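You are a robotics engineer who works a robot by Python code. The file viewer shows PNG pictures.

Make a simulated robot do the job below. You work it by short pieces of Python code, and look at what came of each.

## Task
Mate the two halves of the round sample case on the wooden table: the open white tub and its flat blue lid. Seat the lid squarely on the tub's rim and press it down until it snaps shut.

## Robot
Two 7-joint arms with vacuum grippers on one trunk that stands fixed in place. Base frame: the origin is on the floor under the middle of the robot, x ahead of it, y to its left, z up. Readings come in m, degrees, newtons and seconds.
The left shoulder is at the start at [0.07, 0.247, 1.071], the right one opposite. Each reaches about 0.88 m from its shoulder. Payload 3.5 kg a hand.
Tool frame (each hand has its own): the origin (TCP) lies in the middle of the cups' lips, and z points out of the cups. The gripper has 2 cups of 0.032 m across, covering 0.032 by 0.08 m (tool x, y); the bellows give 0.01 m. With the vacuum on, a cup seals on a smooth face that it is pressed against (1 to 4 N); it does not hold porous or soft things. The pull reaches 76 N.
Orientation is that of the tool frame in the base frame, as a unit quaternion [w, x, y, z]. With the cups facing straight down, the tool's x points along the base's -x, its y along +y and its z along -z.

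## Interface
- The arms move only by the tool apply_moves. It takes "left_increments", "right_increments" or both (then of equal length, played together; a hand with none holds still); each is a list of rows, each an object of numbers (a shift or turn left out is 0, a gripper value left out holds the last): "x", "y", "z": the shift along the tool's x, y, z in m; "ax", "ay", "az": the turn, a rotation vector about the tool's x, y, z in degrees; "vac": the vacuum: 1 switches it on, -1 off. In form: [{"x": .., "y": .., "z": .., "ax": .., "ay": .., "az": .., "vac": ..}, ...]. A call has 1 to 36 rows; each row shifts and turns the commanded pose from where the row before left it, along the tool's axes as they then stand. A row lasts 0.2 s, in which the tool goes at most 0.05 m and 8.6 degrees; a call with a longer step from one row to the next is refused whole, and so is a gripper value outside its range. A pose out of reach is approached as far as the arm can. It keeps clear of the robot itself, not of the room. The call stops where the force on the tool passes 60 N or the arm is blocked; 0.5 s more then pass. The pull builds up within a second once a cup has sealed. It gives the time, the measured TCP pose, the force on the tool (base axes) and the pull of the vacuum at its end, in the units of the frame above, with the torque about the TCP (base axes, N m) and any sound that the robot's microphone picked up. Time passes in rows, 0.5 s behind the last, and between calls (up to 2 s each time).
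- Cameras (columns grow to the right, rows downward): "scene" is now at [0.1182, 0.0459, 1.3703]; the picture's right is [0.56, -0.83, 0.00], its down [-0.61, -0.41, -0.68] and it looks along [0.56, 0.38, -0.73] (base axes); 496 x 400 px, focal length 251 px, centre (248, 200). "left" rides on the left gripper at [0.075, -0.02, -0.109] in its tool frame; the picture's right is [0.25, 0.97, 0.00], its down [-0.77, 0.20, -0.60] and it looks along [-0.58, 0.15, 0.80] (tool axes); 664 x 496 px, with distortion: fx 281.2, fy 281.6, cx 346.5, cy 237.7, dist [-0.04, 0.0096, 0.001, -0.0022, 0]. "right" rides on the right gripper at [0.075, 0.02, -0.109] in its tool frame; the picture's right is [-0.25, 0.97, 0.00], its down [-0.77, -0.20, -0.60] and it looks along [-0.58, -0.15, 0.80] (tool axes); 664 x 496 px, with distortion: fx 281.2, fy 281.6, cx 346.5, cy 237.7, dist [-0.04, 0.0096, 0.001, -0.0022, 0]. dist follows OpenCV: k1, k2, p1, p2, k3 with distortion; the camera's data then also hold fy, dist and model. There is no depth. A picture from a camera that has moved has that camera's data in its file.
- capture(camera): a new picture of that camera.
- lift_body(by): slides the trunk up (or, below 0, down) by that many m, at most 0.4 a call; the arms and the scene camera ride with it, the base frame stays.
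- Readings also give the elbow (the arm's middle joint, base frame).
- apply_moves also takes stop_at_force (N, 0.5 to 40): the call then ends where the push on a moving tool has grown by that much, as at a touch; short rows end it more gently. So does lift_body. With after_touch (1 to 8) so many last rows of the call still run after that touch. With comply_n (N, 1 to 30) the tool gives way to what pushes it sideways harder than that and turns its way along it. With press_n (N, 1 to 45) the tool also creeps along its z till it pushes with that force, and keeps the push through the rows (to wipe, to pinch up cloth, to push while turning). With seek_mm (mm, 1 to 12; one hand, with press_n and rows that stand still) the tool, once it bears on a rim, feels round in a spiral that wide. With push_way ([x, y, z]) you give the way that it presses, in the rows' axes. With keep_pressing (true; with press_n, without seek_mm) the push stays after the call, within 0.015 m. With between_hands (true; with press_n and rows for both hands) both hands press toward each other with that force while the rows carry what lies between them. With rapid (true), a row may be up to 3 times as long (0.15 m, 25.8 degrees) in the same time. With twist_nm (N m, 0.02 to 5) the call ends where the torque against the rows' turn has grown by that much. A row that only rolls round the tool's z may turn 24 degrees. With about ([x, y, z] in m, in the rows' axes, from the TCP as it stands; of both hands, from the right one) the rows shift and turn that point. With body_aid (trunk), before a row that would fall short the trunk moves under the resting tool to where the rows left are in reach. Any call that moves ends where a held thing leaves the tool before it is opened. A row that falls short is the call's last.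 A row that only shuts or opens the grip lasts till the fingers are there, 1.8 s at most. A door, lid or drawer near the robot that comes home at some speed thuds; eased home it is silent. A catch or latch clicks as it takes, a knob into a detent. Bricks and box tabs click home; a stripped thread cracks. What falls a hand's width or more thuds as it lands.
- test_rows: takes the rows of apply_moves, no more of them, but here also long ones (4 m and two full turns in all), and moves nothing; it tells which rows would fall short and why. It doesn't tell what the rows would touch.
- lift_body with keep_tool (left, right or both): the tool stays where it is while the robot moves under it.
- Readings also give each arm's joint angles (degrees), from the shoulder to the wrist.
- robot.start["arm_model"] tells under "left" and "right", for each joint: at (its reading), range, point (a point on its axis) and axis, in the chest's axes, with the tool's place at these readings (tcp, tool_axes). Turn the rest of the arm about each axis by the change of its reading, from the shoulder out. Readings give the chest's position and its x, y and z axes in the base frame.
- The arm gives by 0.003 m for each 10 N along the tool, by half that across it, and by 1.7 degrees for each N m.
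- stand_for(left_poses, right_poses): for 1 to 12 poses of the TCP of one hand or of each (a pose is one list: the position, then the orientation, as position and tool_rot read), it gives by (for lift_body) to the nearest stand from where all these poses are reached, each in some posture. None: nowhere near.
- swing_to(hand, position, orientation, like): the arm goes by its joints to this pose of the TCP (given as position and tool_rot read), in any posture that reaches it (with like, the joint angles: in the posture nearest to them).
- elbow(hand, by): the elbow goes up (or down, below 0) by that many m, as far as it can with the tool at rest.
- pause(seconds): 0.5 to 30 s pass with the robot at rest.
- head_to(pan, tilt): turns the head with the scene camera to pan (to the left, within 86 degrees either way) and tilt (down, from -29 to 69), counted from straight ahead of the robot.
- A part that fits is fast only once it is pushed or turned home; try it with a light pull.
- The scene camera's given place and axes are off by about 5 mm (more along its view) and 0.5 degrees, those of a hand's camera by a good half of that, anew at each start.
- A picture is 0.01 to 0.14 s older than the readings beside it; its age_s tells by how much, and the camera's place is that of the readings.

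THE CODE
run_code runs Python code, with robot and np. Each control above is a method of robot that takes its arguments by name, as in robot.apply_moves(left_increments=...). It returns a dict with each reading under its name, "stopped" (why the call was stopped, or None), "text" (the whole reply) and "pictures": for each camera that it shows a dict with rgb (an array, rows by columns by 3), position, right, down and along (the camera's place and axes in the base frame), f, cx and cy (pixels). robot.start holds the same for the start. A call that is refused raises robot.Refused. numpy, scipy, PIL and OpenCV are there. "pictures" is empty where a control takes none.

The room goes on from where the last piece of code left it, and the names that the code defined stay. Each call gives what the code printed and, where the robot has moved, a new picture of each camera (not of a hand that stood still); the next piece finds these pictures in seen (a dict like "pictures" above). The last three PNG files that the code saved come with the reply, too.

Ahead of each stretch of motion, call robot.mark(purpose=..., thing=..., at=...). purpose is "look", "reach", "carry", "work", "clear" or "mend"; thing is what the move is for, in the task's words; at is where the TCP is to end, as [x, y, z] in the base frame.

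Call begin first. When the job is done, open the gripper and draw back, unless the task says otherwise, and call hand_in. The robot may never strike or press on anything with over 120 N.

Request:
begin()

```text
The code runs in /workdir/runs/start0.
clock: 0.0
left_position: [0.3522, 0.5462, 1.0297]
left_tool_rot: [0.0, 0.001, 1.0, 0.0]
left_contact_force: [-0.6, 1.0, -0.2]
left_moment: [0.01, 0.05, 0.02]
left_pull: 0.1
left_joint angles: [159.6, 5.1, -57.5, 111.9, -23.0, -50.4, -38.4]
left_elbow: [0.2112, 0.304, 1.3953]
right_position: [0.4573, 0.0294, 1.1144]
right_tool_rot: [0.0, 0.0, 1.0, -0.001]
right_contact_force: [0.7, -0.2, 0.9]
right_moment: [-0.01, 0.04, 0.0]
right_pull: 0.1
right_joint angles: [146.4, -4.0, 65.5, 81.8, 71.4, -59.6, -6.8]
right_elbow: [0.278, -0.1932, 1.3616]
trunk travel left (down, up): [-0.567, 0.273]
chest position: [-0.0002, 0.0004, 1.071]
chest axes: [[1.0, 0.0004, -0.0001], [-0.0004, 1.0, -0.0002], [0.0001, 0.0002, 1.0]]
head pan, tilt: [33.8, 47.2]
at 0 s; pictures: scene, right, left
```

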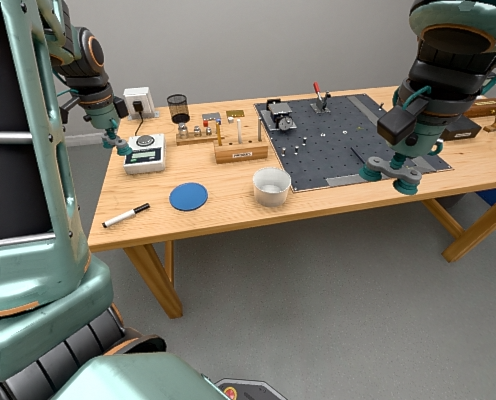

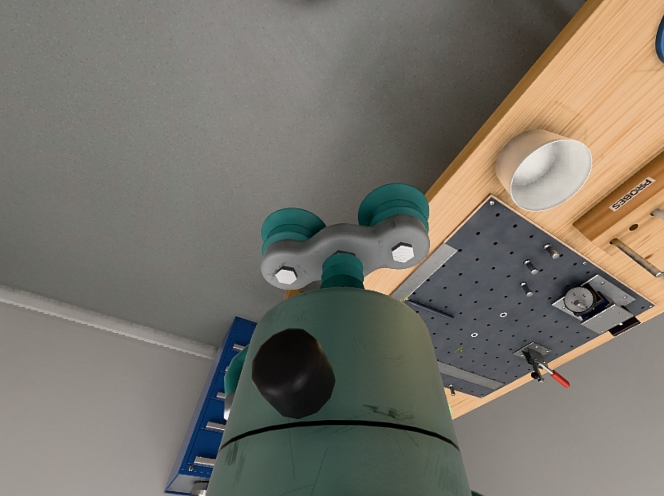

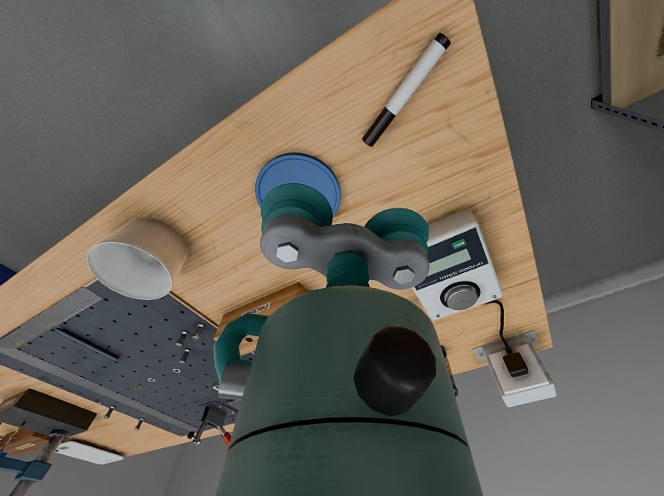

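```python
import numpy as np, cv2
from PIL import Image
S=robot.start
print(S.keys())
for k,p in S['pictures'].items():
    print(k,{a:(b if a!='rgb' else b.shape) for a,b in p.items()})
print(S['arm_model'])
P0=S['pictures']
def crop(p,box,s,name):
    im=Image.fromarray(p['rgb']).crop(box)
    im=im.resize((im.width*s,im.height*s),Image.BICUBIC); im.save(name)
crop(P0['scene'],(150,140,310,230),7,'a.png')
crop(P0['left'],(70,130,370,320),4,'b.png')
crop(P0['right'],(470,0,664,230),4,'c.png')
```

```text
dict_keys(['stopped', 'text', 'clock', 'left_position', 'left_tool_rot', 'left_contact_force', 'left_moment', 'left_pull', 'left_joint angles', 'left_elbow', 'right_position', 'right_tool_rot', 'right_contact_force', 'right_moment', 'right_pull', 'right_joint angles', 'right_elbow', 'trunk travel left (down, up)', 'chest position', 'chest axes', 'head pan, tilt', 'pictures', 'arm_model'])
scene {'position': array([0.1182, 0.0459, 1.3703]), 'right': array([ 5.569e-01, -8.306e-01,  1.000e-04]), 'down': array([-0.6094, -0.4087, -0.6794]), 'along': array([ 0.5643,  0.3783, -0.7338]), 'f': 251.3, 'cx': 248.0, 'cy': 200.0, 'age_s': 0.039, 'rgb': (400, 496, 3)}
right {'position': array([0.3838, 0.0494, 1.2244]), 'right': array([ 2.514e-01,  9.679e-01, -6.000e-04]), 'down': array([ 0.7709, -0.1999,  0.6048]), 'along': array([ 0.5852, -0.1524, -0.7964]), 'f': 281.2, 'cx': 346.5, 'cy': 237.7, 'fy': 281.6, 'dist': array([-0.04  ,  0.0096,  0.001 , -0.0022,  0.    ]), 'model': 'radial', 'age_s': 0.032, 'rgb': (496, 664, 3)}
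left {'position': array([0.2775, 0.5253, 1.1408]), 'right': array([-2.546e-01,  9.670e-01,  7.000e-04]), 'down': array([0.7708, 0.2024, 0.6041]), 'along': array([ 0.584 ,  0.1544, -0.7969]), 'f': 281.2, 'cx': 346.5, 'cy': 237.7, 'fy': 281.6, 'dist': array([-0.04  ,  0.0096,  0.001 , -0.0022,  0.    ]), 'model': 'radial', 'age_s': 0.017, 'rgb': (496, 664, 3)}
{'left': {'at': [159.59, 5.13, -57.54, 111.89, -23.0, -50.36, -38.38], 'range': [[-66.0, 170.0], [-23.0, 147.0], [-147.0, 147.0], [2.0, 144.0], [-84.0, 84.0], [-115.0, 115.0], [-172.0, 172.0]], 'point': [[0.0699, 0.174, 0.0001], [0.0699, 0.2465, 0.0001], [0.1071, 0.2561, 0.1002], [0.2087, 0.3045, 0.3256], [0.3044, 0.508, 0.1992], [0.3513, 0.5452, 0.1496], [0.3513, 0.5452, 0.0946]], 'axis': [[0.0, -1.0, -0.0002], [-0.9373, -0.0001, 0.3486], [-0.3472, -0.0893, -0.9335], [-0.8076, 0.5345, 0.2492], [0.4999, 0.3962, 0.7702], [0.6211, -0.7837, -0.0001], [-0.0001, -0.0002, 1.0]], 'slides': [False, False, False, False, False, False, False], 'tcp': [0.3513, 0.5452, -0.0404], 'tool_axes': [[-1.0, -0.0003, -0.0001], [-0.0003, 1.0, 0.0002], [0.0001, 0.0002, -1.0]]}, 'right': {'at': [146.39, -4.03, 65.52, 81.81, 71.4, -59.62, -6.81], 'range': [[-66.0, 170.0], [-23.0, 147.0], [-147.0, 147.0], [2.0, 144.0], [-84.0, 84.0], [-115.0, 115.0], [-172.0, 172.0]], 'point': [[0.0699, -0.1744, 0.0], [0.0699, -0.2469, 0.0], [0.129, -0.2394, 0.0891], [0.2767, -0.1936, 0.2881], [0.391, 0.0372, 0.2736], [0.4575, 0.0293, 0.2343], [0.4575, 0.0293, 0.1793]], 'axis': [[0.0, -1.0, -0.0002], [0.8329, 0.0001, -0.5534], [0.5521, 0.0701, 0.8308], [-0.7741, 0.4132, 0.4795], [-0.5023, 0.0599, -0.8626], [-0.1182, -0.993, -0.0002], [-0.0002, 0.0002, -1.0]], 'slides': [False, False, False, False, False, False, False], 'tcp': [0.4575, 0.0293, 0.0443], 'tool_axes':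 [[-1.0, -0.0003, 0.0002], [-0.0003, 1.0, 0.0002], [-0.0002, 0.0002, -1.0]]}}
at 0 s; pictures: a.png, b.png, c.png
```

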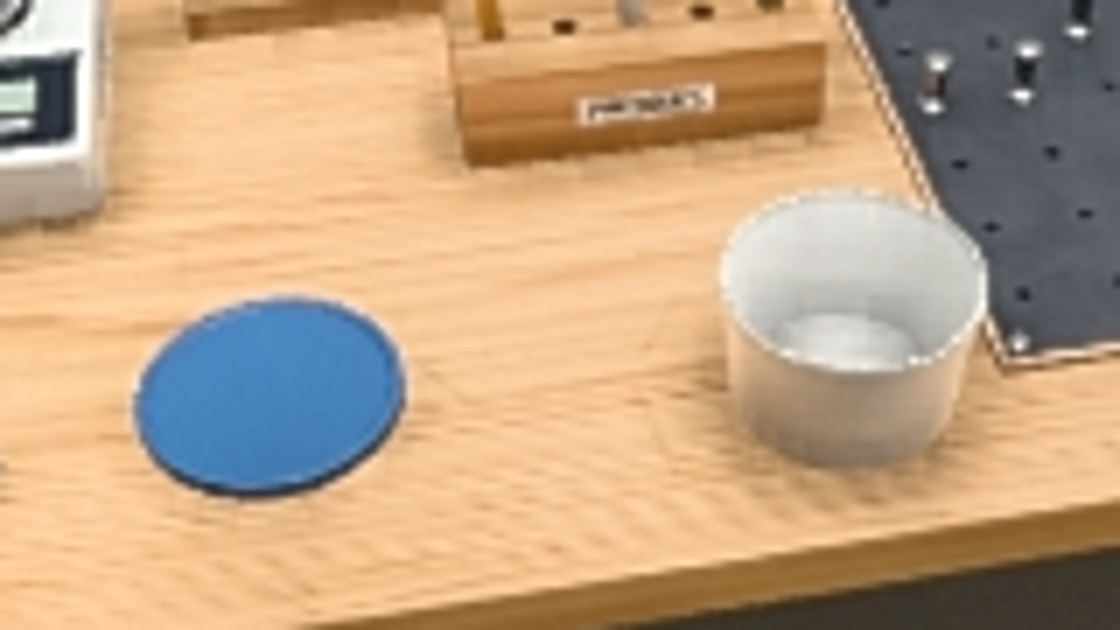

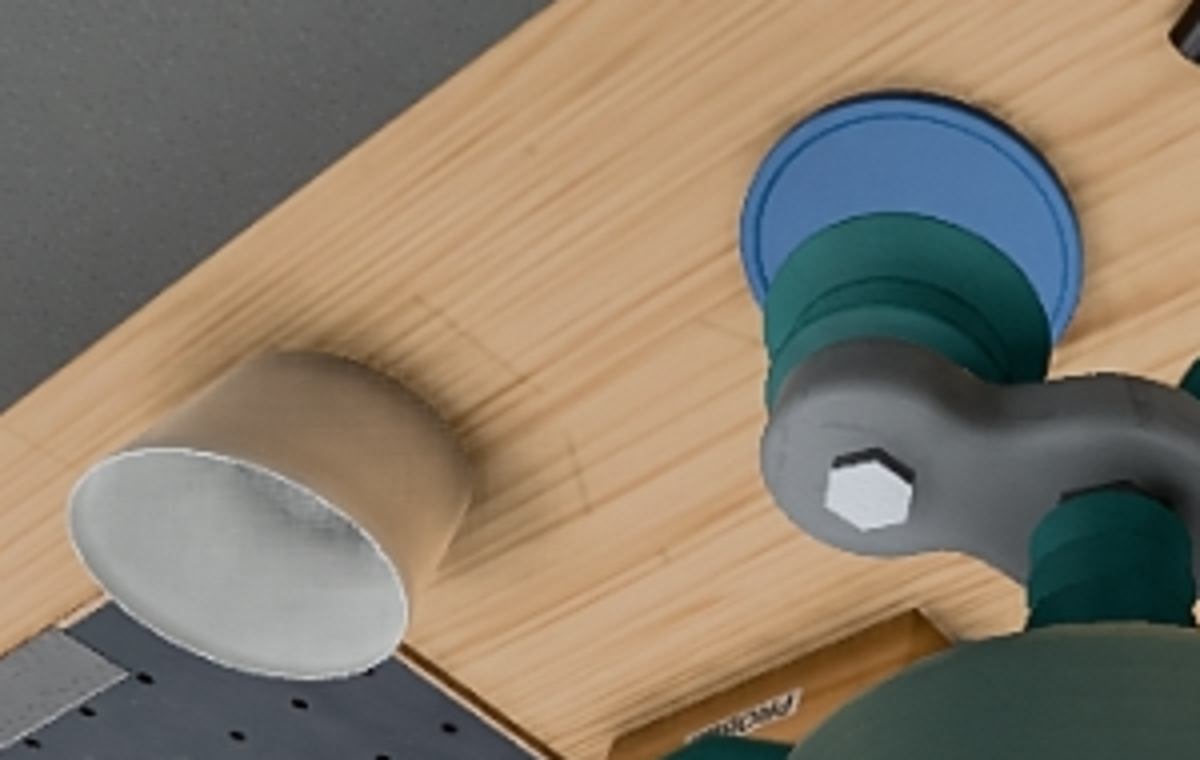

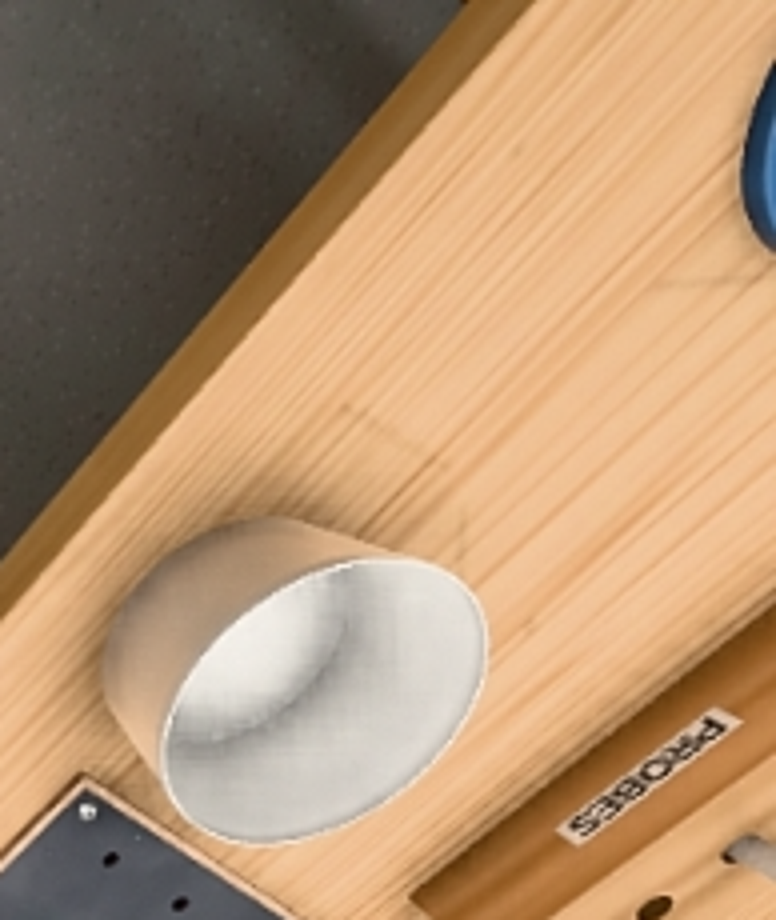

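```python
from scipy.optimize import least_squares
from scipy.ndimage import map_coordinates, gaussian_filter
from scipy.spatial.transform import Rotation as Rot
def camR(p):
    R=np.array([p['right'],p['down'],p['along']],float)
    U,_,Vt=np.linalg.svd(R); return U@Vt
def Kd(p):
    K=np.array([[p['f'],0,p['cx']],[0,p.get('fy',p['f']),p['cy']],[0,0,1.]])
    return K,np.array(p.get('dist',np.zeros(5)),float)
def proj(p,X):
    X=np.atleast_2d(X); c=(X-p['position'])@camR(p).T
    K,d=Kd(p); x=c[:,0]/c[:,2]; y=c[:,1]/c[:,2]; r2=x*x+y*y
    k=1+d[0]*r2+d[1]*r2**2+d[4]*r2**3
    xd=x*k+2*d[2]*x*y+d[3]*(r2+2*x*x); yd=y*k+d[2]*(r2+2*y*y)+2*d[3]*x*y
    return np.c_[K[0,0]*xd+K[0,2],K[1,1]*yd+K[1,2]]
def rays(p,uv):
    K,d=Kd(p); uv=np.atleast_2d(np.array(uv,float))
    n=cv2.undistortPointsIter(uv.reshape(-1,1,2),K,d,None,None,(cv2.TERM_CRITERIA_COUNT|cv2.TERM_CRITERIA_EPS,100,1e-10)).reshape(-1,2)
    v=np.c_[n,np.ones(len(n))]@camR(p)
    return v/np.linalg.norm(v,axis=1,keepdims=True)
def onz(p,uv,z):
    v=rays(p,uv); t=(z-p['position'][2])/v[:,2]
    return p['position']+v*t[:,None]
def tri(obs):
    A=np.zeros((3,3));b=np.zeros(3)
    for p,uv in obs:
        v=rays(p,uv)[0];M=np.eye(3)-np.outer(v,v);A+=M;b+=M@p['position']
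    X=np.linalg.solve(A,b)
    return X,[np.round(proj(p,X)[0]-uv,2) for p,uv in obs]
def uncrop(pts,box,s): return (np.array(pts,float)+0.5)/s-0.5+np.array(box[:2])
rimS=uncrop([(722,275),(760,215),(850,192),(940,218),(986,285),(950,345),(870,369),(780,352),(740,320)],(150,140),7)
rimL=uncrop([(70,515),(100,463),(165,448),(260,468),(350,521),(408,610),(380,662),(310,678),(200,655),(110,597)],(70,130),4)
rimR=uncrop([(163,760),(200,660),(280,592),(390,559),(460,582),(487,650),(450,748),(370,815),(260,845),(185,815)],(470,0),4)
def fitc(obs,x0):
    def f(x):
        return np.concatenate([np.linalg.norm(onz(p,uv,x[2])[:,:2]-x[:2],axis=1)-x[3] for p,uv in obs])
    r=least_squares(f,x0); return r.x,np.std(r.fun)
print(fitc([(P0['scene'],rimS),(P0['left'],rimL),(P0['right'],rimR)],[.55,.3,.8,.05]))
print(fitc([(P0['left'],rimL),(P0['right'],rimR)],[.55,.3,.8,.05]))
lidS=uncrop([(135,405),(180,330),(280,296),(370,322),(404,378),(360,450),(260,487),(170,464)],(150,140),7)
lidL=uncrop([(742,240),(770,160),(830,110),(895,96),(980,118),(1050,175),(1083,260),(1065,325),(755,290)],(70,130),4)
print(fitc([(P0['scene'],lidS),(P0['left'],lidL)],[.45,.5,.8,.05]))
# plate corner screw
print(tri([(P0['scene'],uncrop((1019,343),(150,140),7)),(P0['right'],uncrop((88,811),(470,0),4))]))
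# scratch
print(tri([(P0['left'],uncrop((415,297),(70,130),4)),(P0['right'],uncrop((343,406),(470,0),4))]))
print(tri([(P0['left'],uncrop((530,151),(70,130),4)),(P0['right'],uncrop((521,150),(470,0),4))]))
```

```text
(array([0.62612568, 0.29657149, 0.85456107, 0.056558  ]), np.float64(0.002498300757696165))
(array([0.62764704, 0.29458691, 0.85292133, 0.05667751]), np.float64(0.0015502313568696716))
(array([0.4719616 , 0.50899523, 0.79986183, 0.05807994]), np.float64(0.0017691372296962137))
(array([0.69895165, 0.24482298, 0.78192159]), [array([0.47, 0.74]), array([1.64, 0.51])])
(array([0.54384153, 0.32979769, 0.78013599]), [array([-0.17, -1.21]), array([0.52, 1.1 ])])
(array([0.4733385 , 0.37432338, 0.7807066 ]), [array([-0.18, -1.18]), array([0.39, 1.16])])
at 0 s; pictures: none, as the robot has not moved
```

```python
def cap(c,n=4):
    ps=[robot.capture(camera=c)['pictures'][c] for _ in range(n)]
    p=dict(ps[-1]); p['img']=np.mean([q['rgb'].astype(float) for q in ps],0); p['rgb']=p['img'].round().astype(np.uint8)
    print(c,[tuple(q['position']) for q in ps][:2])
    return p
A={c:cap(c) for c in ['scene','left','right']}
crop(A['left'],(240,140,440,300),6,'a.png')
crop(A['right'],(240,160,440,320),6,'b.png')
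crop(A['scene'],(160,160,300,220),9,'c.png')
print(robot.stand_for(left_poses=[[.475,.515,.79,0,0,1,0],[.475,.515,.9,0,0,1,0],[.627,.295,.9,0,0,1,0],[.627,.295,.84,0,0,1,0]])['text'])
print(robot.test_rows(left_increments=[dict(x=-.123,y=-.031,z=.15),dict(z=.095),dict(z=-.11),dict(x=-.152,y=-.22),dict(z=.06)])['text'])
```

```text
scene [(np.float64(0.1182), np.float64(0.0459), np.float64(1.3703)), (np.float64(0.1182), np.float64(0.0459), np.float64(1.3703))]
left [(np.float64(0.2775), np.float64(0.5253), np.float64(1.1408)), (np.float64(0.2775), np.float64(0.5253), np.float64(1.1408))]
right [(np.float64(0.3838), np.float64(0.0494), np.float64(1.2244)), (np.float64(0.3838), np.float64(0.0494), np.float64(1.2244))]
by: 0.0
every row is in reach
at 0 s; pictures: scene, a.png, b.png, c.png
```

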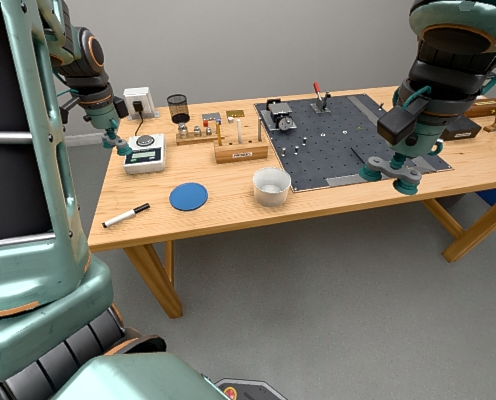

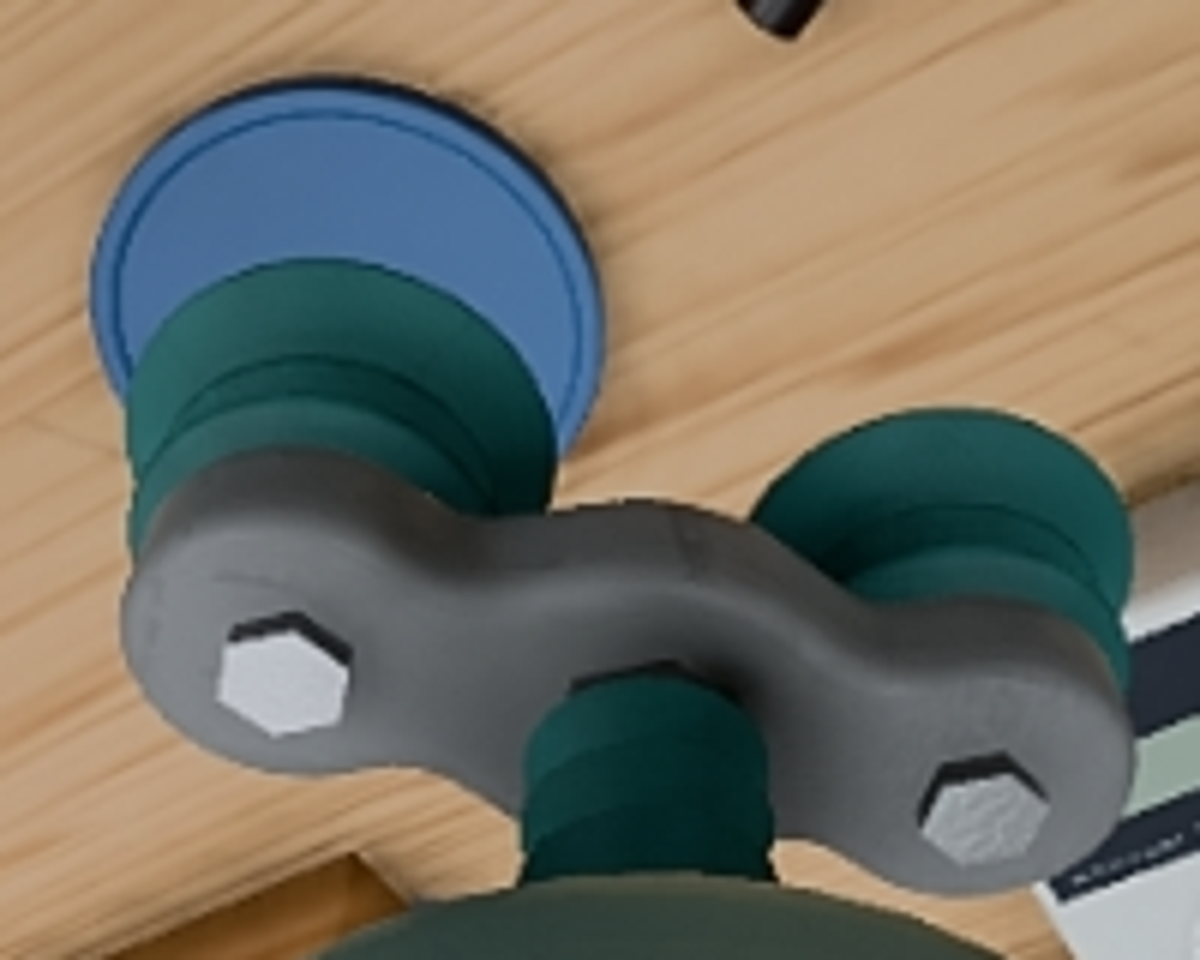

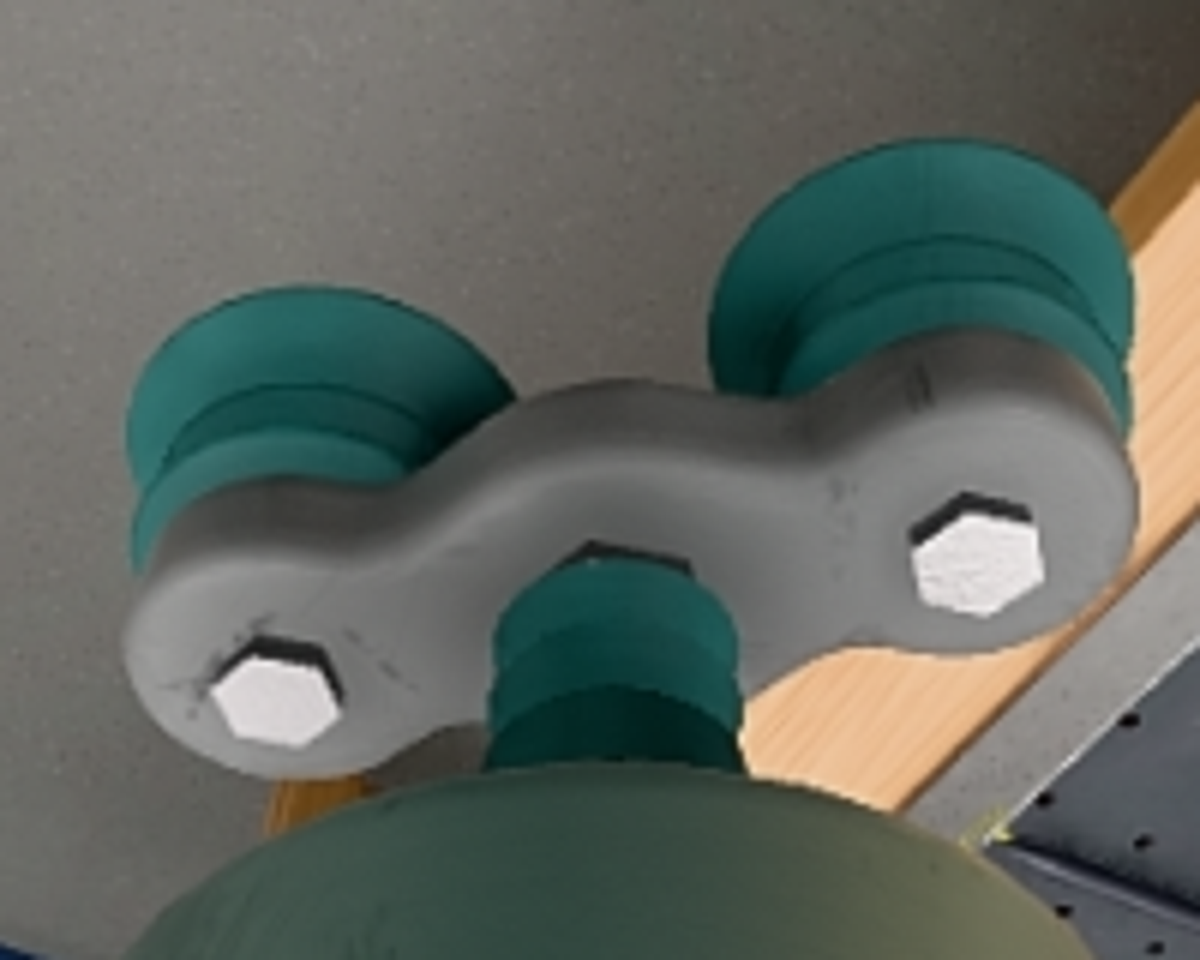

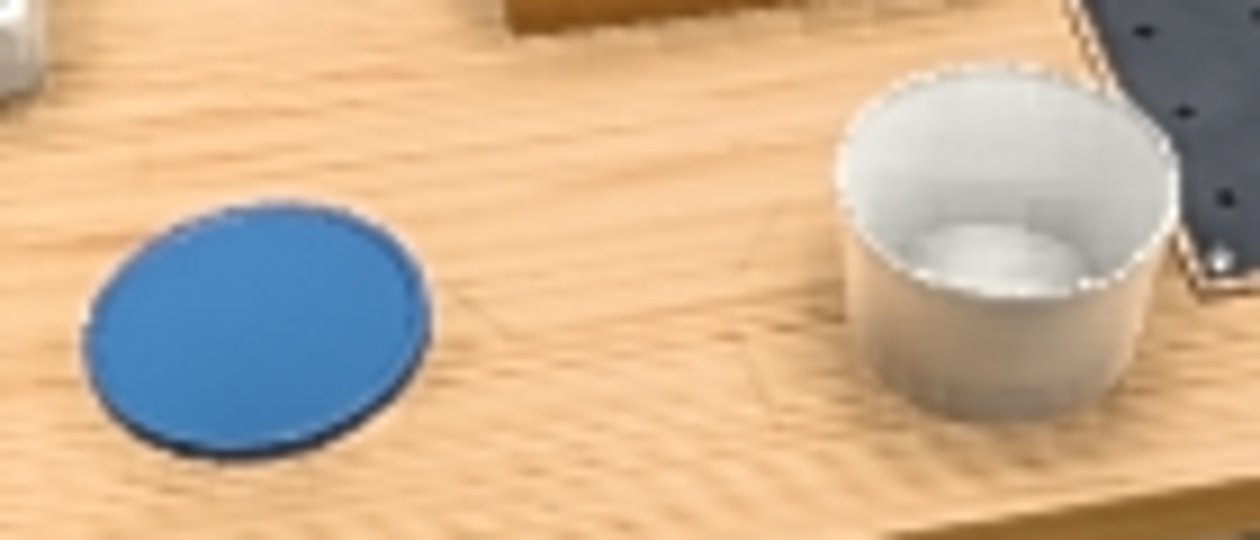

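```python
def circ(c,r,th,R=np.eye(3)):
    th=np.radians(th); return np.array(c)+ (np.c_[r*np.cos(th),r*np.sin(th),0*th])@R.T
def snap(p,feat,c,r,th,mode,w=3,R=np.eye(3),sig=0.5):
    # mode: 'fall' (feature falls outward), 'rise', 'peak', 'valley'
    F=gaussian_filter(feat,sig)
    a=proj(p,circ(c,r,th,R)); b=proj(p,circ(c,r,th+0.1,R)); o=proj(p,circ(c,r*1.01,th,R))
    t=b-a; t/=np.linalg.norm(t,axis=1,keepdims=True); n=np.c_[t[:,1],-t[:,0]]
    n*=np.sign(np.sum(n*(o-a),1))[:,None]
    s=np.arange(-w,w+.01,.05); out=[];st=[]
    for ai,ni,ti in zip(a,n,t):
        v=0
        for k in (-1,0,1):
            q=ai+k*ti+s[:,None]*ni
            v=v+map_coordinates(F,[q[:,1],q[:,0]],order=3,prefilter=False,mode='nearest')/3
        g={'fall':-np.gradient(v,s),'rise':np.gradient(v,s),'peak':-np.gradient(np.gradient(v,s),s),'valley':np.gradient(np.gradient(v,s),s)}[mode]
        i=np.argmax(g[2:-2])+2
        H,W=F.shape; q=ai+s[i]*ni
        if 3<i<len(s)-4 and 2<q[0]<W-3 and 2<q[1]<H-3: out.append(q); st.append(g[i])
    return np.array(out)
def show(p,box,s,name,ptsl):
    im=np.array(Image.fromarray(p['rgb']).crop(box).resize(((box[2]-box[0])*s,(box[3]-box[1])*s),Image.BICUBIC))
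    cols=[(255,0,0),(0,255,0),(255,255,0),(255,0,255),(0,255,255)]
    for k,pts in enumerate(ptsl):
        for q in pts:
            u=(q-np.array(box[:2])+.5)*s-.5
            cv2.circle(im,(int(round(u[0])),int(round(u[1]))),1,cols[k%5],-1)
    Image.fromarray(im).save(name)
def toolR(q): return Rot.from_quat([q[1],q[2],q[3],q[0]]).as_matrix()
th=np.arange(0,360,4.)
for h,nm in (('left','a.png'),('right','b.png')):
    R=toolR(S[h+'_tool_rot']); T=np.array(S[h+'_position'])
    show(A[h],(240,160,440,300),6,nm,[proj(A[h],circ(T+R@[0,y,0],.016,th,R)) for y in(-.024,.024)])
    print(h,R.T@(A[h]['position']-T))
    for y in (-.024,.024):
        im=A[h]['img']; feat=(im[...,1]-im[...,0])/(im.sum(2)+30) if not (h=='left' and y<0) else -im[...,2]
        e=snap(A[h],feat,T+R@[0,y,0],.016,np.arange(-80,81,4.),'fall',w=6,R=R)
        X=(onz(A[h],e,T[2])-T)@R
        r=least_squares(lambda x:np.linalg.norm(X[:,:2]-x[:2],axis=1)-x[2],[0,y,.016],loss='soft_l1',f_scale=1e-4)
        print(y,r.x.round(4),np.median(abs(r.fun)))
```

```text
left [ 0.07465805 -0.02104936 -0.1111    ]
-0.024 [ 0.0001 -0.0253  0.0167] 2.643959227906223e-05
0.024 [0.0001 0.0236 0.0164] 4.8026178642482376e-05
right [ 0.0735      0.01977996 -0.11003978]
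-0.024 [-0.0002 -0.0253  0.0165] 5.445597450372264e-05
0.024 [0.0001 0.0233 0.0164] 3.3590440720591974e-05
at 0 s; pictures: a.png, b.png
```

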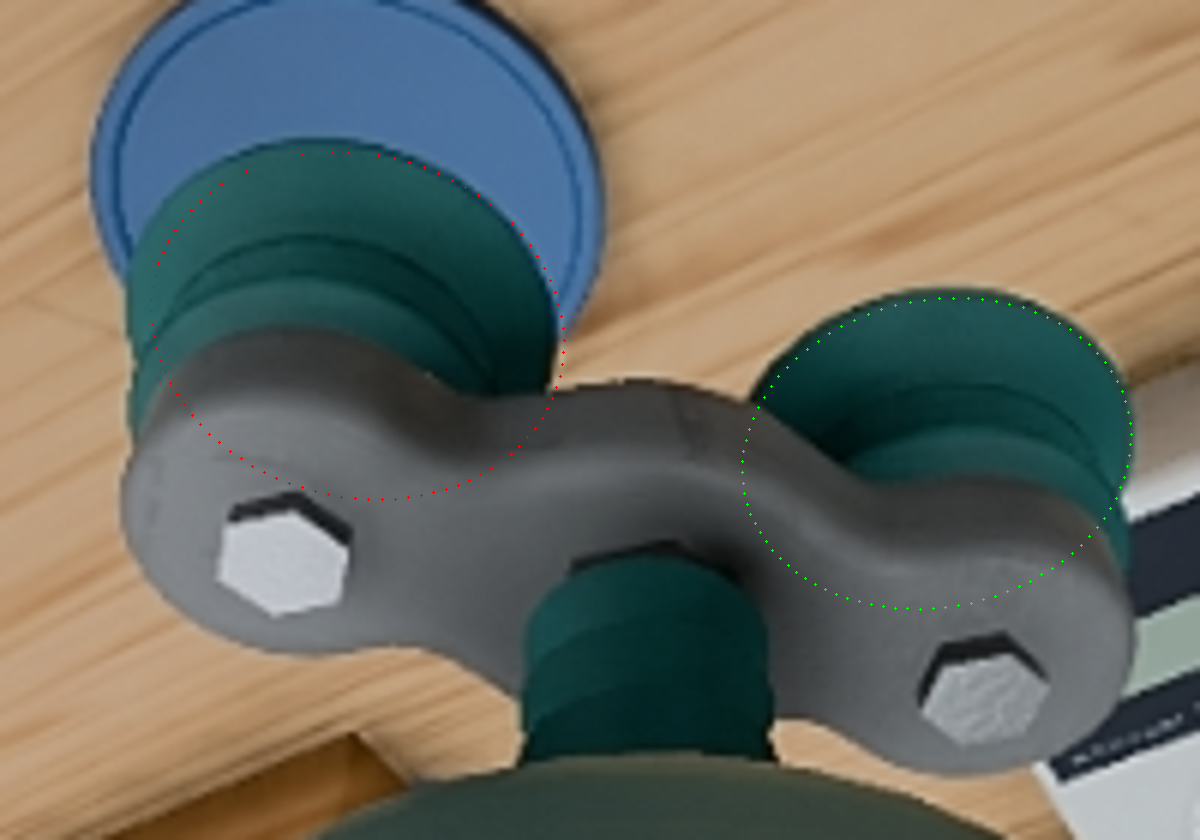

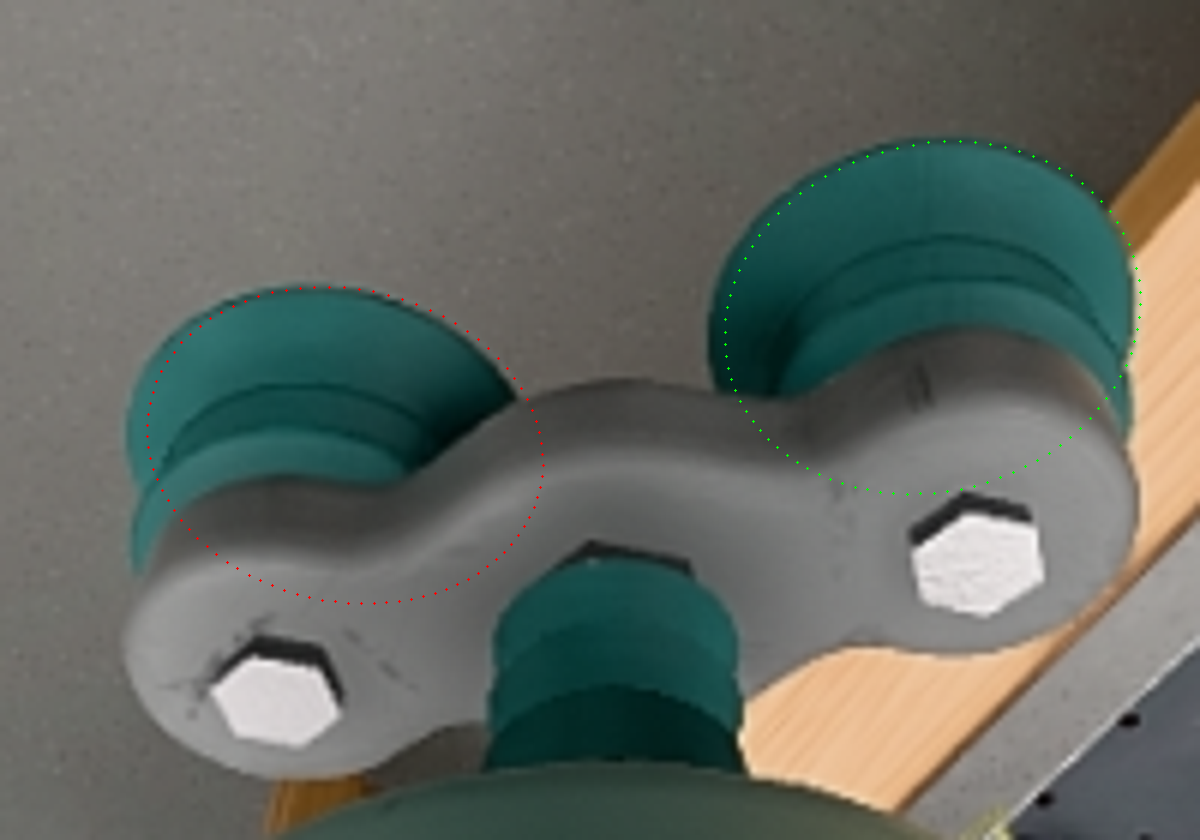

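```python
def blue(p): im=p['img']; return im[...,2]-im[...,0]
def rimpts(p,c,r,th=np.arange(0,360,4.),it=3):
    c=np.array(c,float)
    for k in range(it):
        e=snap(p,p['img'][...,2],c,r,th,'peak',w=3.5 if k==0 else 1.5)
        X=onz(p,e,c[2]); s=least_squares(lambda x:np.linalg.norm(X[:,:2]-x[:2],axis=1)-x[2],[c[0],c[1],r],loss='soft_l1',f_scale=3e-4)
        c[:2]=s.x[:2]; r=s.x[2]
    print(c.round(4),round(r,4),np.median(abs(s.fun)),len(e))
    return e
E={k:rimpts(A[k],[.6276,.2946,.853],.056) for k in A}
show(A['left'],(80,210,200,310),8,'a.png',[E['left']])
show(A['right'],(490,120,600,220),8,'b.png',[E['right']])
print(fitc([(A[k],E[k]) for k in ('left','right')],[.62,.3,.85,.056]))
for z in (.785,.79,.795):
  for k,uv in (('scene',lidS),('left',lidL)):
    X=onz(A[k],uv,z); s=least_squares(lambda x:np.linalg.norm(X[:,:2]-x[:2],axis=1)-x[2],[.47,.51,.06]); print(z,k,s.x.round(4))
```

```text
[0.629  0.3021 0.853 ] 0.0566 0.0004953747572475145 87
[0.629  0.2952 0.853 ] 0.0563 0.00020571220739014698 90
[0.6253 0.2933 0.853 ] 0.0558 0.0002069535620708926 90
(array([0.6274082 , 0.29423908, 0.85273751, 0.05613508]), np.float64(0.001483814168527382))
0.785 scene [0.4794 0.5214 0.061 ]
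0.785 left [0.482  0.508  0.0599]
0.79 scene [0.4763 0.5173 0.0604]
0.79 left [0.4791 0.5082 0.0591]
0.795 scene [0.4732 0.5133 0.0599]
0.795 left [0.4762 0.5085 0.0582]
at 0 s; pictures: a.png, b.png
```

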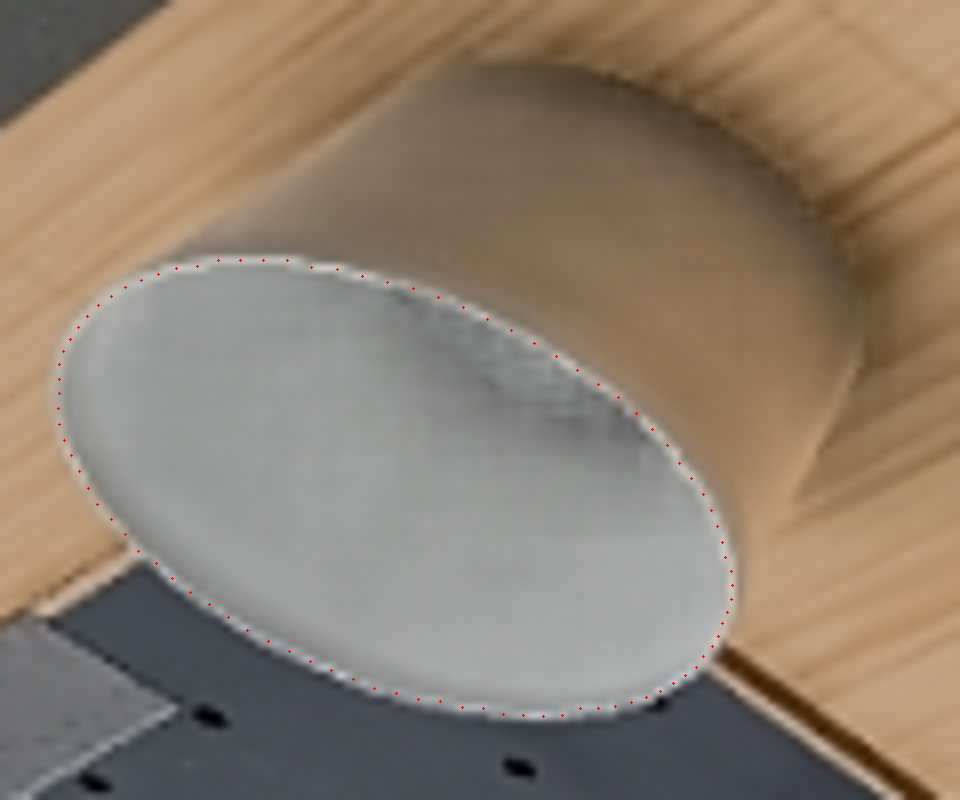

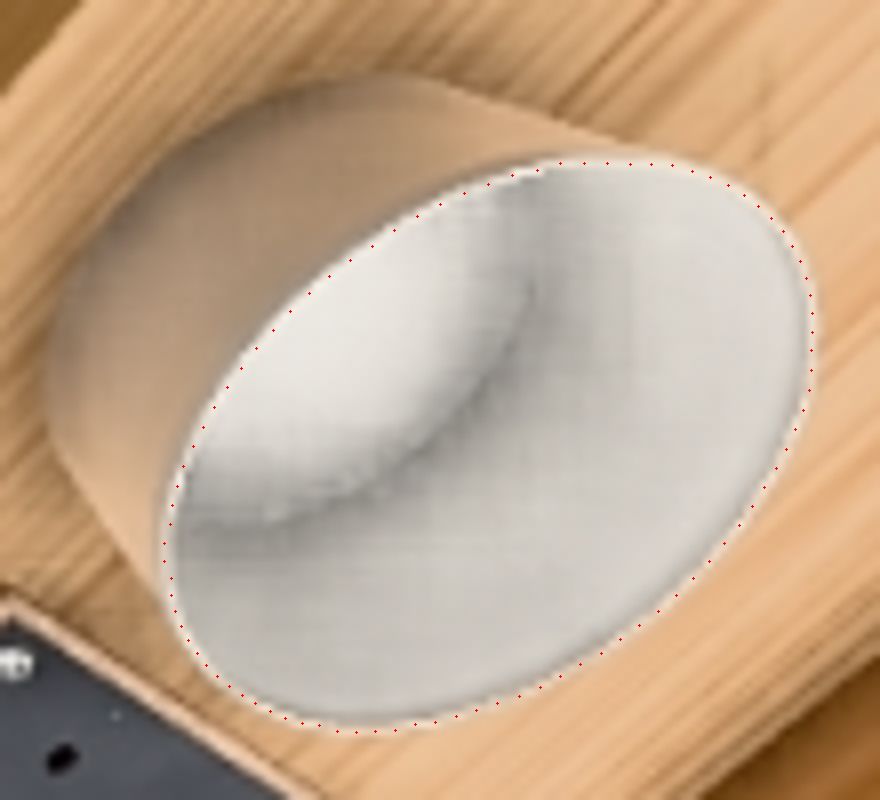

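```python
RD=np.diag([-1.,1,-1])
def rows_from(pts,R=RD):
    d=np.diff(np.array(pts),axis=0)@R
    return [dict(x=float(a),y=float(b),z=float(c)) for a,b,c in d]
def bez(ctrl,n):
    ctrl=np.array(ctrl,float); from math import comb
    m=len(ctrl)-1; u=np.linspace(0,1,400)
    C=sum(comb(m,i)*(u**i*(1-u)**(m-i))[:,None]*ctrl[i] for i in range(m+1))
    L=np.r_[0,np.cumsum(np.linalg.norm(np.diff(C,axis=0),axis=1))]
    t=np.linspace(0,1,n+1); s=(3*t**2-2*t**3)*L[-1]
    return np.c_[[np.interp(s,L,C[:,k]) for k in range(3)]].T
p0=np.array([.3520,.5457,1.0305]); g=np.array([.478,.508,.835])
robot.mark(purpose='reach',thing='blue lid',at=[.478,.508,.79])
r=robot.apply_moves(left_increments=rows_from(bez([p0,[.478,.508,.93],g],9)))
print(r['text'])
rB=r; B={c:cap(c) for c in ['left']}
print(B['left']['position'],B['left']['along'])
crop(B['left'],(180,90,520,350),3,'a.png')
```

```text
clock: 2.3
left_position: [0.477, 0.507, 0.8349]
left_tool_rot: [0.0, 0.001, 1.0, 0.0]
left_contact_force: [-0.2, 0.5, 0.8]
left_moment: [0.0, 0.03, -0.01]
left_pull: 0.1
left_joint angles: [132.4, 14.3, -35.3, 100.9, -19.7, -30.6, -23.9]
left_elbow: [0.3361, 0.3511, 1.2807]
right_position: [0.4574, 0.0295, 1.1144]
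right_tool_rot: [0.0, 0.0, 1.0, -0.001]
right_contact_force: [0.1, -0.2, 0.3]
right_moment: [-0.02, -0.02, 0.0]
right_pull: 0.1
right_joint angles: [146.4, -4.1, 65.5, 81.7, 71.4, -59.6, -6.8]
right_elbow: [0.278, -0.1932, 1.3616]
left joints allow a turn about the tool's z of: [170.0, -220.0]
trunk travel left (down, up): [-0.567, 0.273]
chest position: [-0.0003, 0.0003, 1.071]
chest axes: [[1.0, 0.0, 0.0], [0.0, 1.0, -0.0001], [0.0, 0.0001, 1.0]]
head pan, tilt: [33.8, 47.2]
left [(np.float64(0.4036), np.float64(0.4885), np.float64(0.945)), (np.float64(0.4036), np.float64(0.4885), np.float64(0.945))]
[0.4036 0.4885 0.945 ] [ 0.5854  0.1528 -0.7962]
at 2 s; pictures: scene, left, a.png
```

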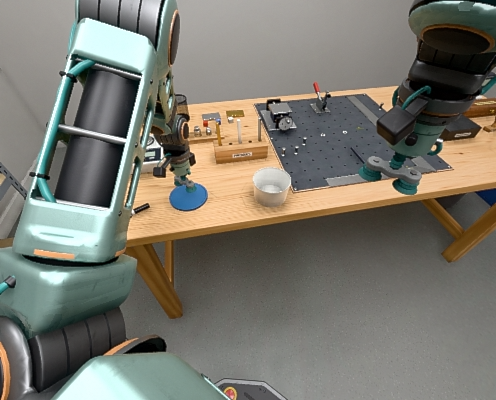

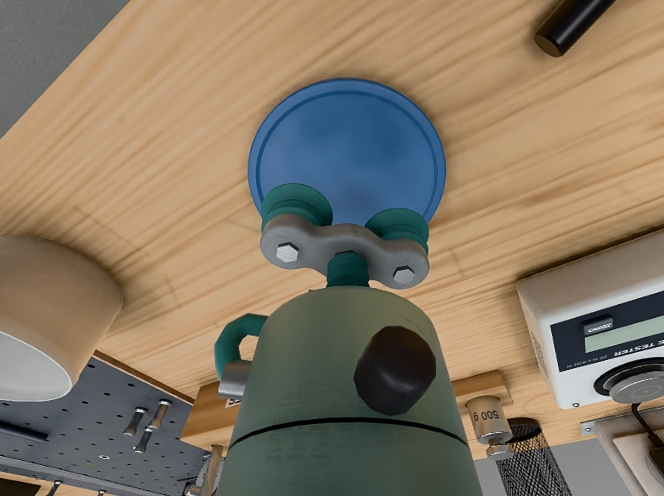

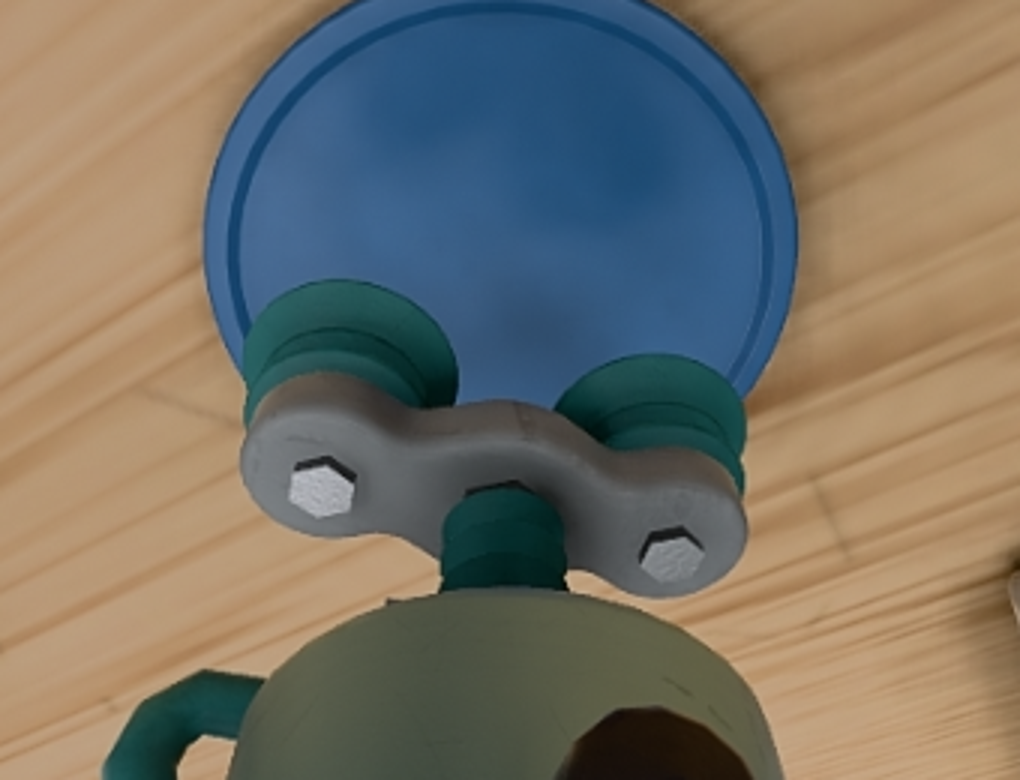

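```python
def edgefit(p,feat,c,r,th,mode,w0=3,it=3,pr=True):
    c=np.array(c,float)
    for k in range(it):
        e=snap(p,feat,c,r,th,mode,w=w0 if k==0 else 1.5)
        X=onz(p,e,c[2]); s=least_squares(lambda x:np.linalg.norm(X[:,:2]-x[:2],axis=1)-x[2],[c[0],c[1],r],loss='soft_l1',f_scale=2e-4)
        c[:2]=s.x[:2]; r=s.x[2]
    if pr: print(c.round(4),round(r,4),np.median(abs(s.fun)).round(5),len(e))
    return e[abs(s.fun)<max(4*np.median(abs(s.fun)),3e-4)]
ringA=edgefit(A['left'],A['left']['img'].sum(2),[.479,.508,.79],.053,np.arange(75,265,4.),'valley',w0=2)
ringB=edgefit(B['left'],gaussian_filter(B['left']['img'].sum(2),1),[.479,.508,.79],.053,np.arange(75,305,3.),'valley',w0=5)
outB=edgefit(B['left'],blue(B['left']),[.479,.508,.79],.059,np.arange(75,305,3.),'fall',w0=6)
print(fitc([(A['left'],ringA),(B['left'],ringB)],[.479,.508,.79,.053]))
show(B['left'],(230,60,460,240),5,'a.png',[ringB,outB])
rimB=edgefit(B['left'],B['left']['img'][...,2],[.628,.295,.853],.056,np.arange(0,360,3.),'peak',w0=4)
show(B['left'],(0,220,150,420),5,'b.png',[rimB,proj(B['left'],circ([.6274,.2942,.8527],.0561,th))])
print(fitc([(A['left'],E['left']),(B['left'],rimB)],[.62,.3,.85,.056]))
```

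```text
[0.48   0.5079 0.79  ] 0.0539 7e-05 48
[0.4809 0.5087 0.79  ] 0.0538 8e-05 75
[0.4807 0.5087 0.79  ] 0.0597 8e-05 75
(array([0.48080114, 0.50843321, 0.78937501, 0.05398002]), np.float64(0.00044288220122598696))
[0.6313 0.2935 0.853 ] 0.0579 6e-05 48
(array([0.62755541, 0.29659193, 0.85431006, 0.05631012]), np.float64(0.0005345985717646849))
at 2 s; pictures: a.png, b.png
```

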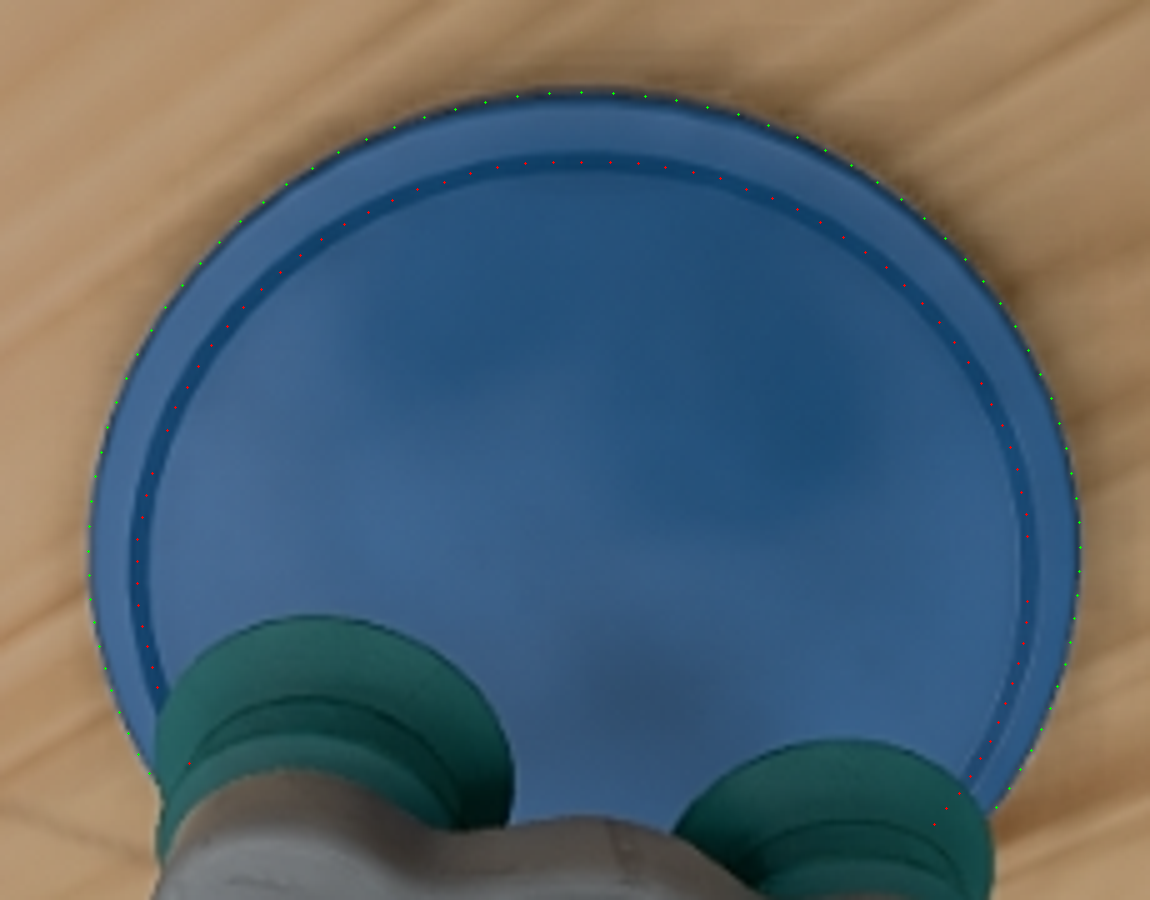

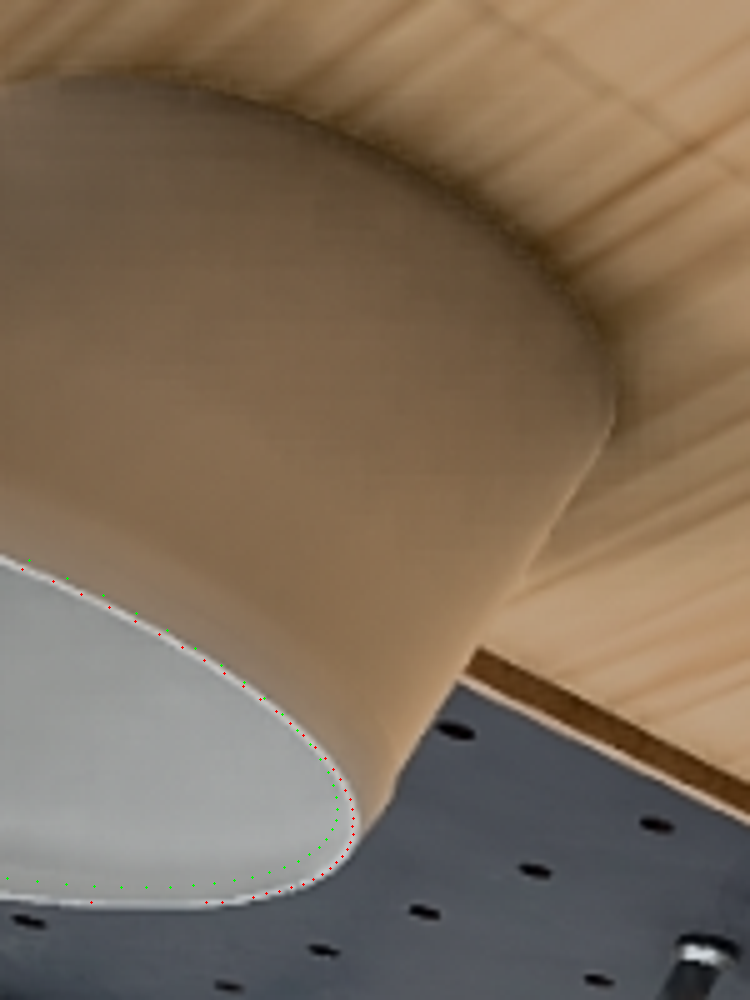

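```python
robot.mark(purpose='reach',thing='blue lid',at=[.481,.508,.788])
pts=[g]+[g+[.0038*min(1,k/5),.0005*min(1,k/5),-.005*k] for k in range(1,9)]
pts+=[pts[-1]+[0,0,-.003*k] for k in range(1,6)]
rows=rows_from(pts); rows[6]['vac']=1
r=robot.apply_moves(left_increments=rows,stop_at_force=4)
print(r['text']); rC=r
C={c:cap(c) for c in ['left']}
```

```text
clock: 5.2
left_position: [0.482, 0.5075, 0.7897]
left_tool_rot: [-0.001, 0.001, 1.0, 0.0]
left_contact_force: [0.2, 0.1, 0.0]
left_moment: [0.0, 0.01, -0.01]
left_pull: 75.8
left_joint angles: [126.4, 16.3, -32.7, 98.6, -19.2, -26.7, -23.4]
left_elbow: [0.3558, 0.3611, 1.2502]
right_position: [0.457, 0.0276, 1.1156]
right_tool_rot: [0.0, 0.0, 1.0, -0.001]
right_contact_force: [0.8, -0.9, 0.4]
right_moment: [-0.02, 0.01, 0.01]
right_pull: 0.0
right_joint angles: [146.4, -4.0, 65.5, 81.8, 71.4, -59.6, -6.8]
right_elbow: [0.2771, -0.195, 1.3596]
left joints allow a turn about the tool's z of: [170.0, -230.0]
trunk travel left (down, up): [-0.567, 0.273]
chest position: [-0.0005, -0.0001, 1.071]
chest axes: [[1.0, 0.0, 0.0002], [0.0, 1.0, 0.0002], [-0.0002, -0.0002, 1.0]]
head pan, tilt: [33.8, 47.2]
stopped in row 12 (left hand): the force on the tool changed by as much as was asked; the commanded pose now lies on the row's line, as far along as the tool got
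left [(np.float64(0.4068), np.float64(0.4879), np.float64(0.8997)), (np.float64(0.4068), np.float64(0.4879), np.float64(0.8997))]
at 5 s; pictures: scene, left
```

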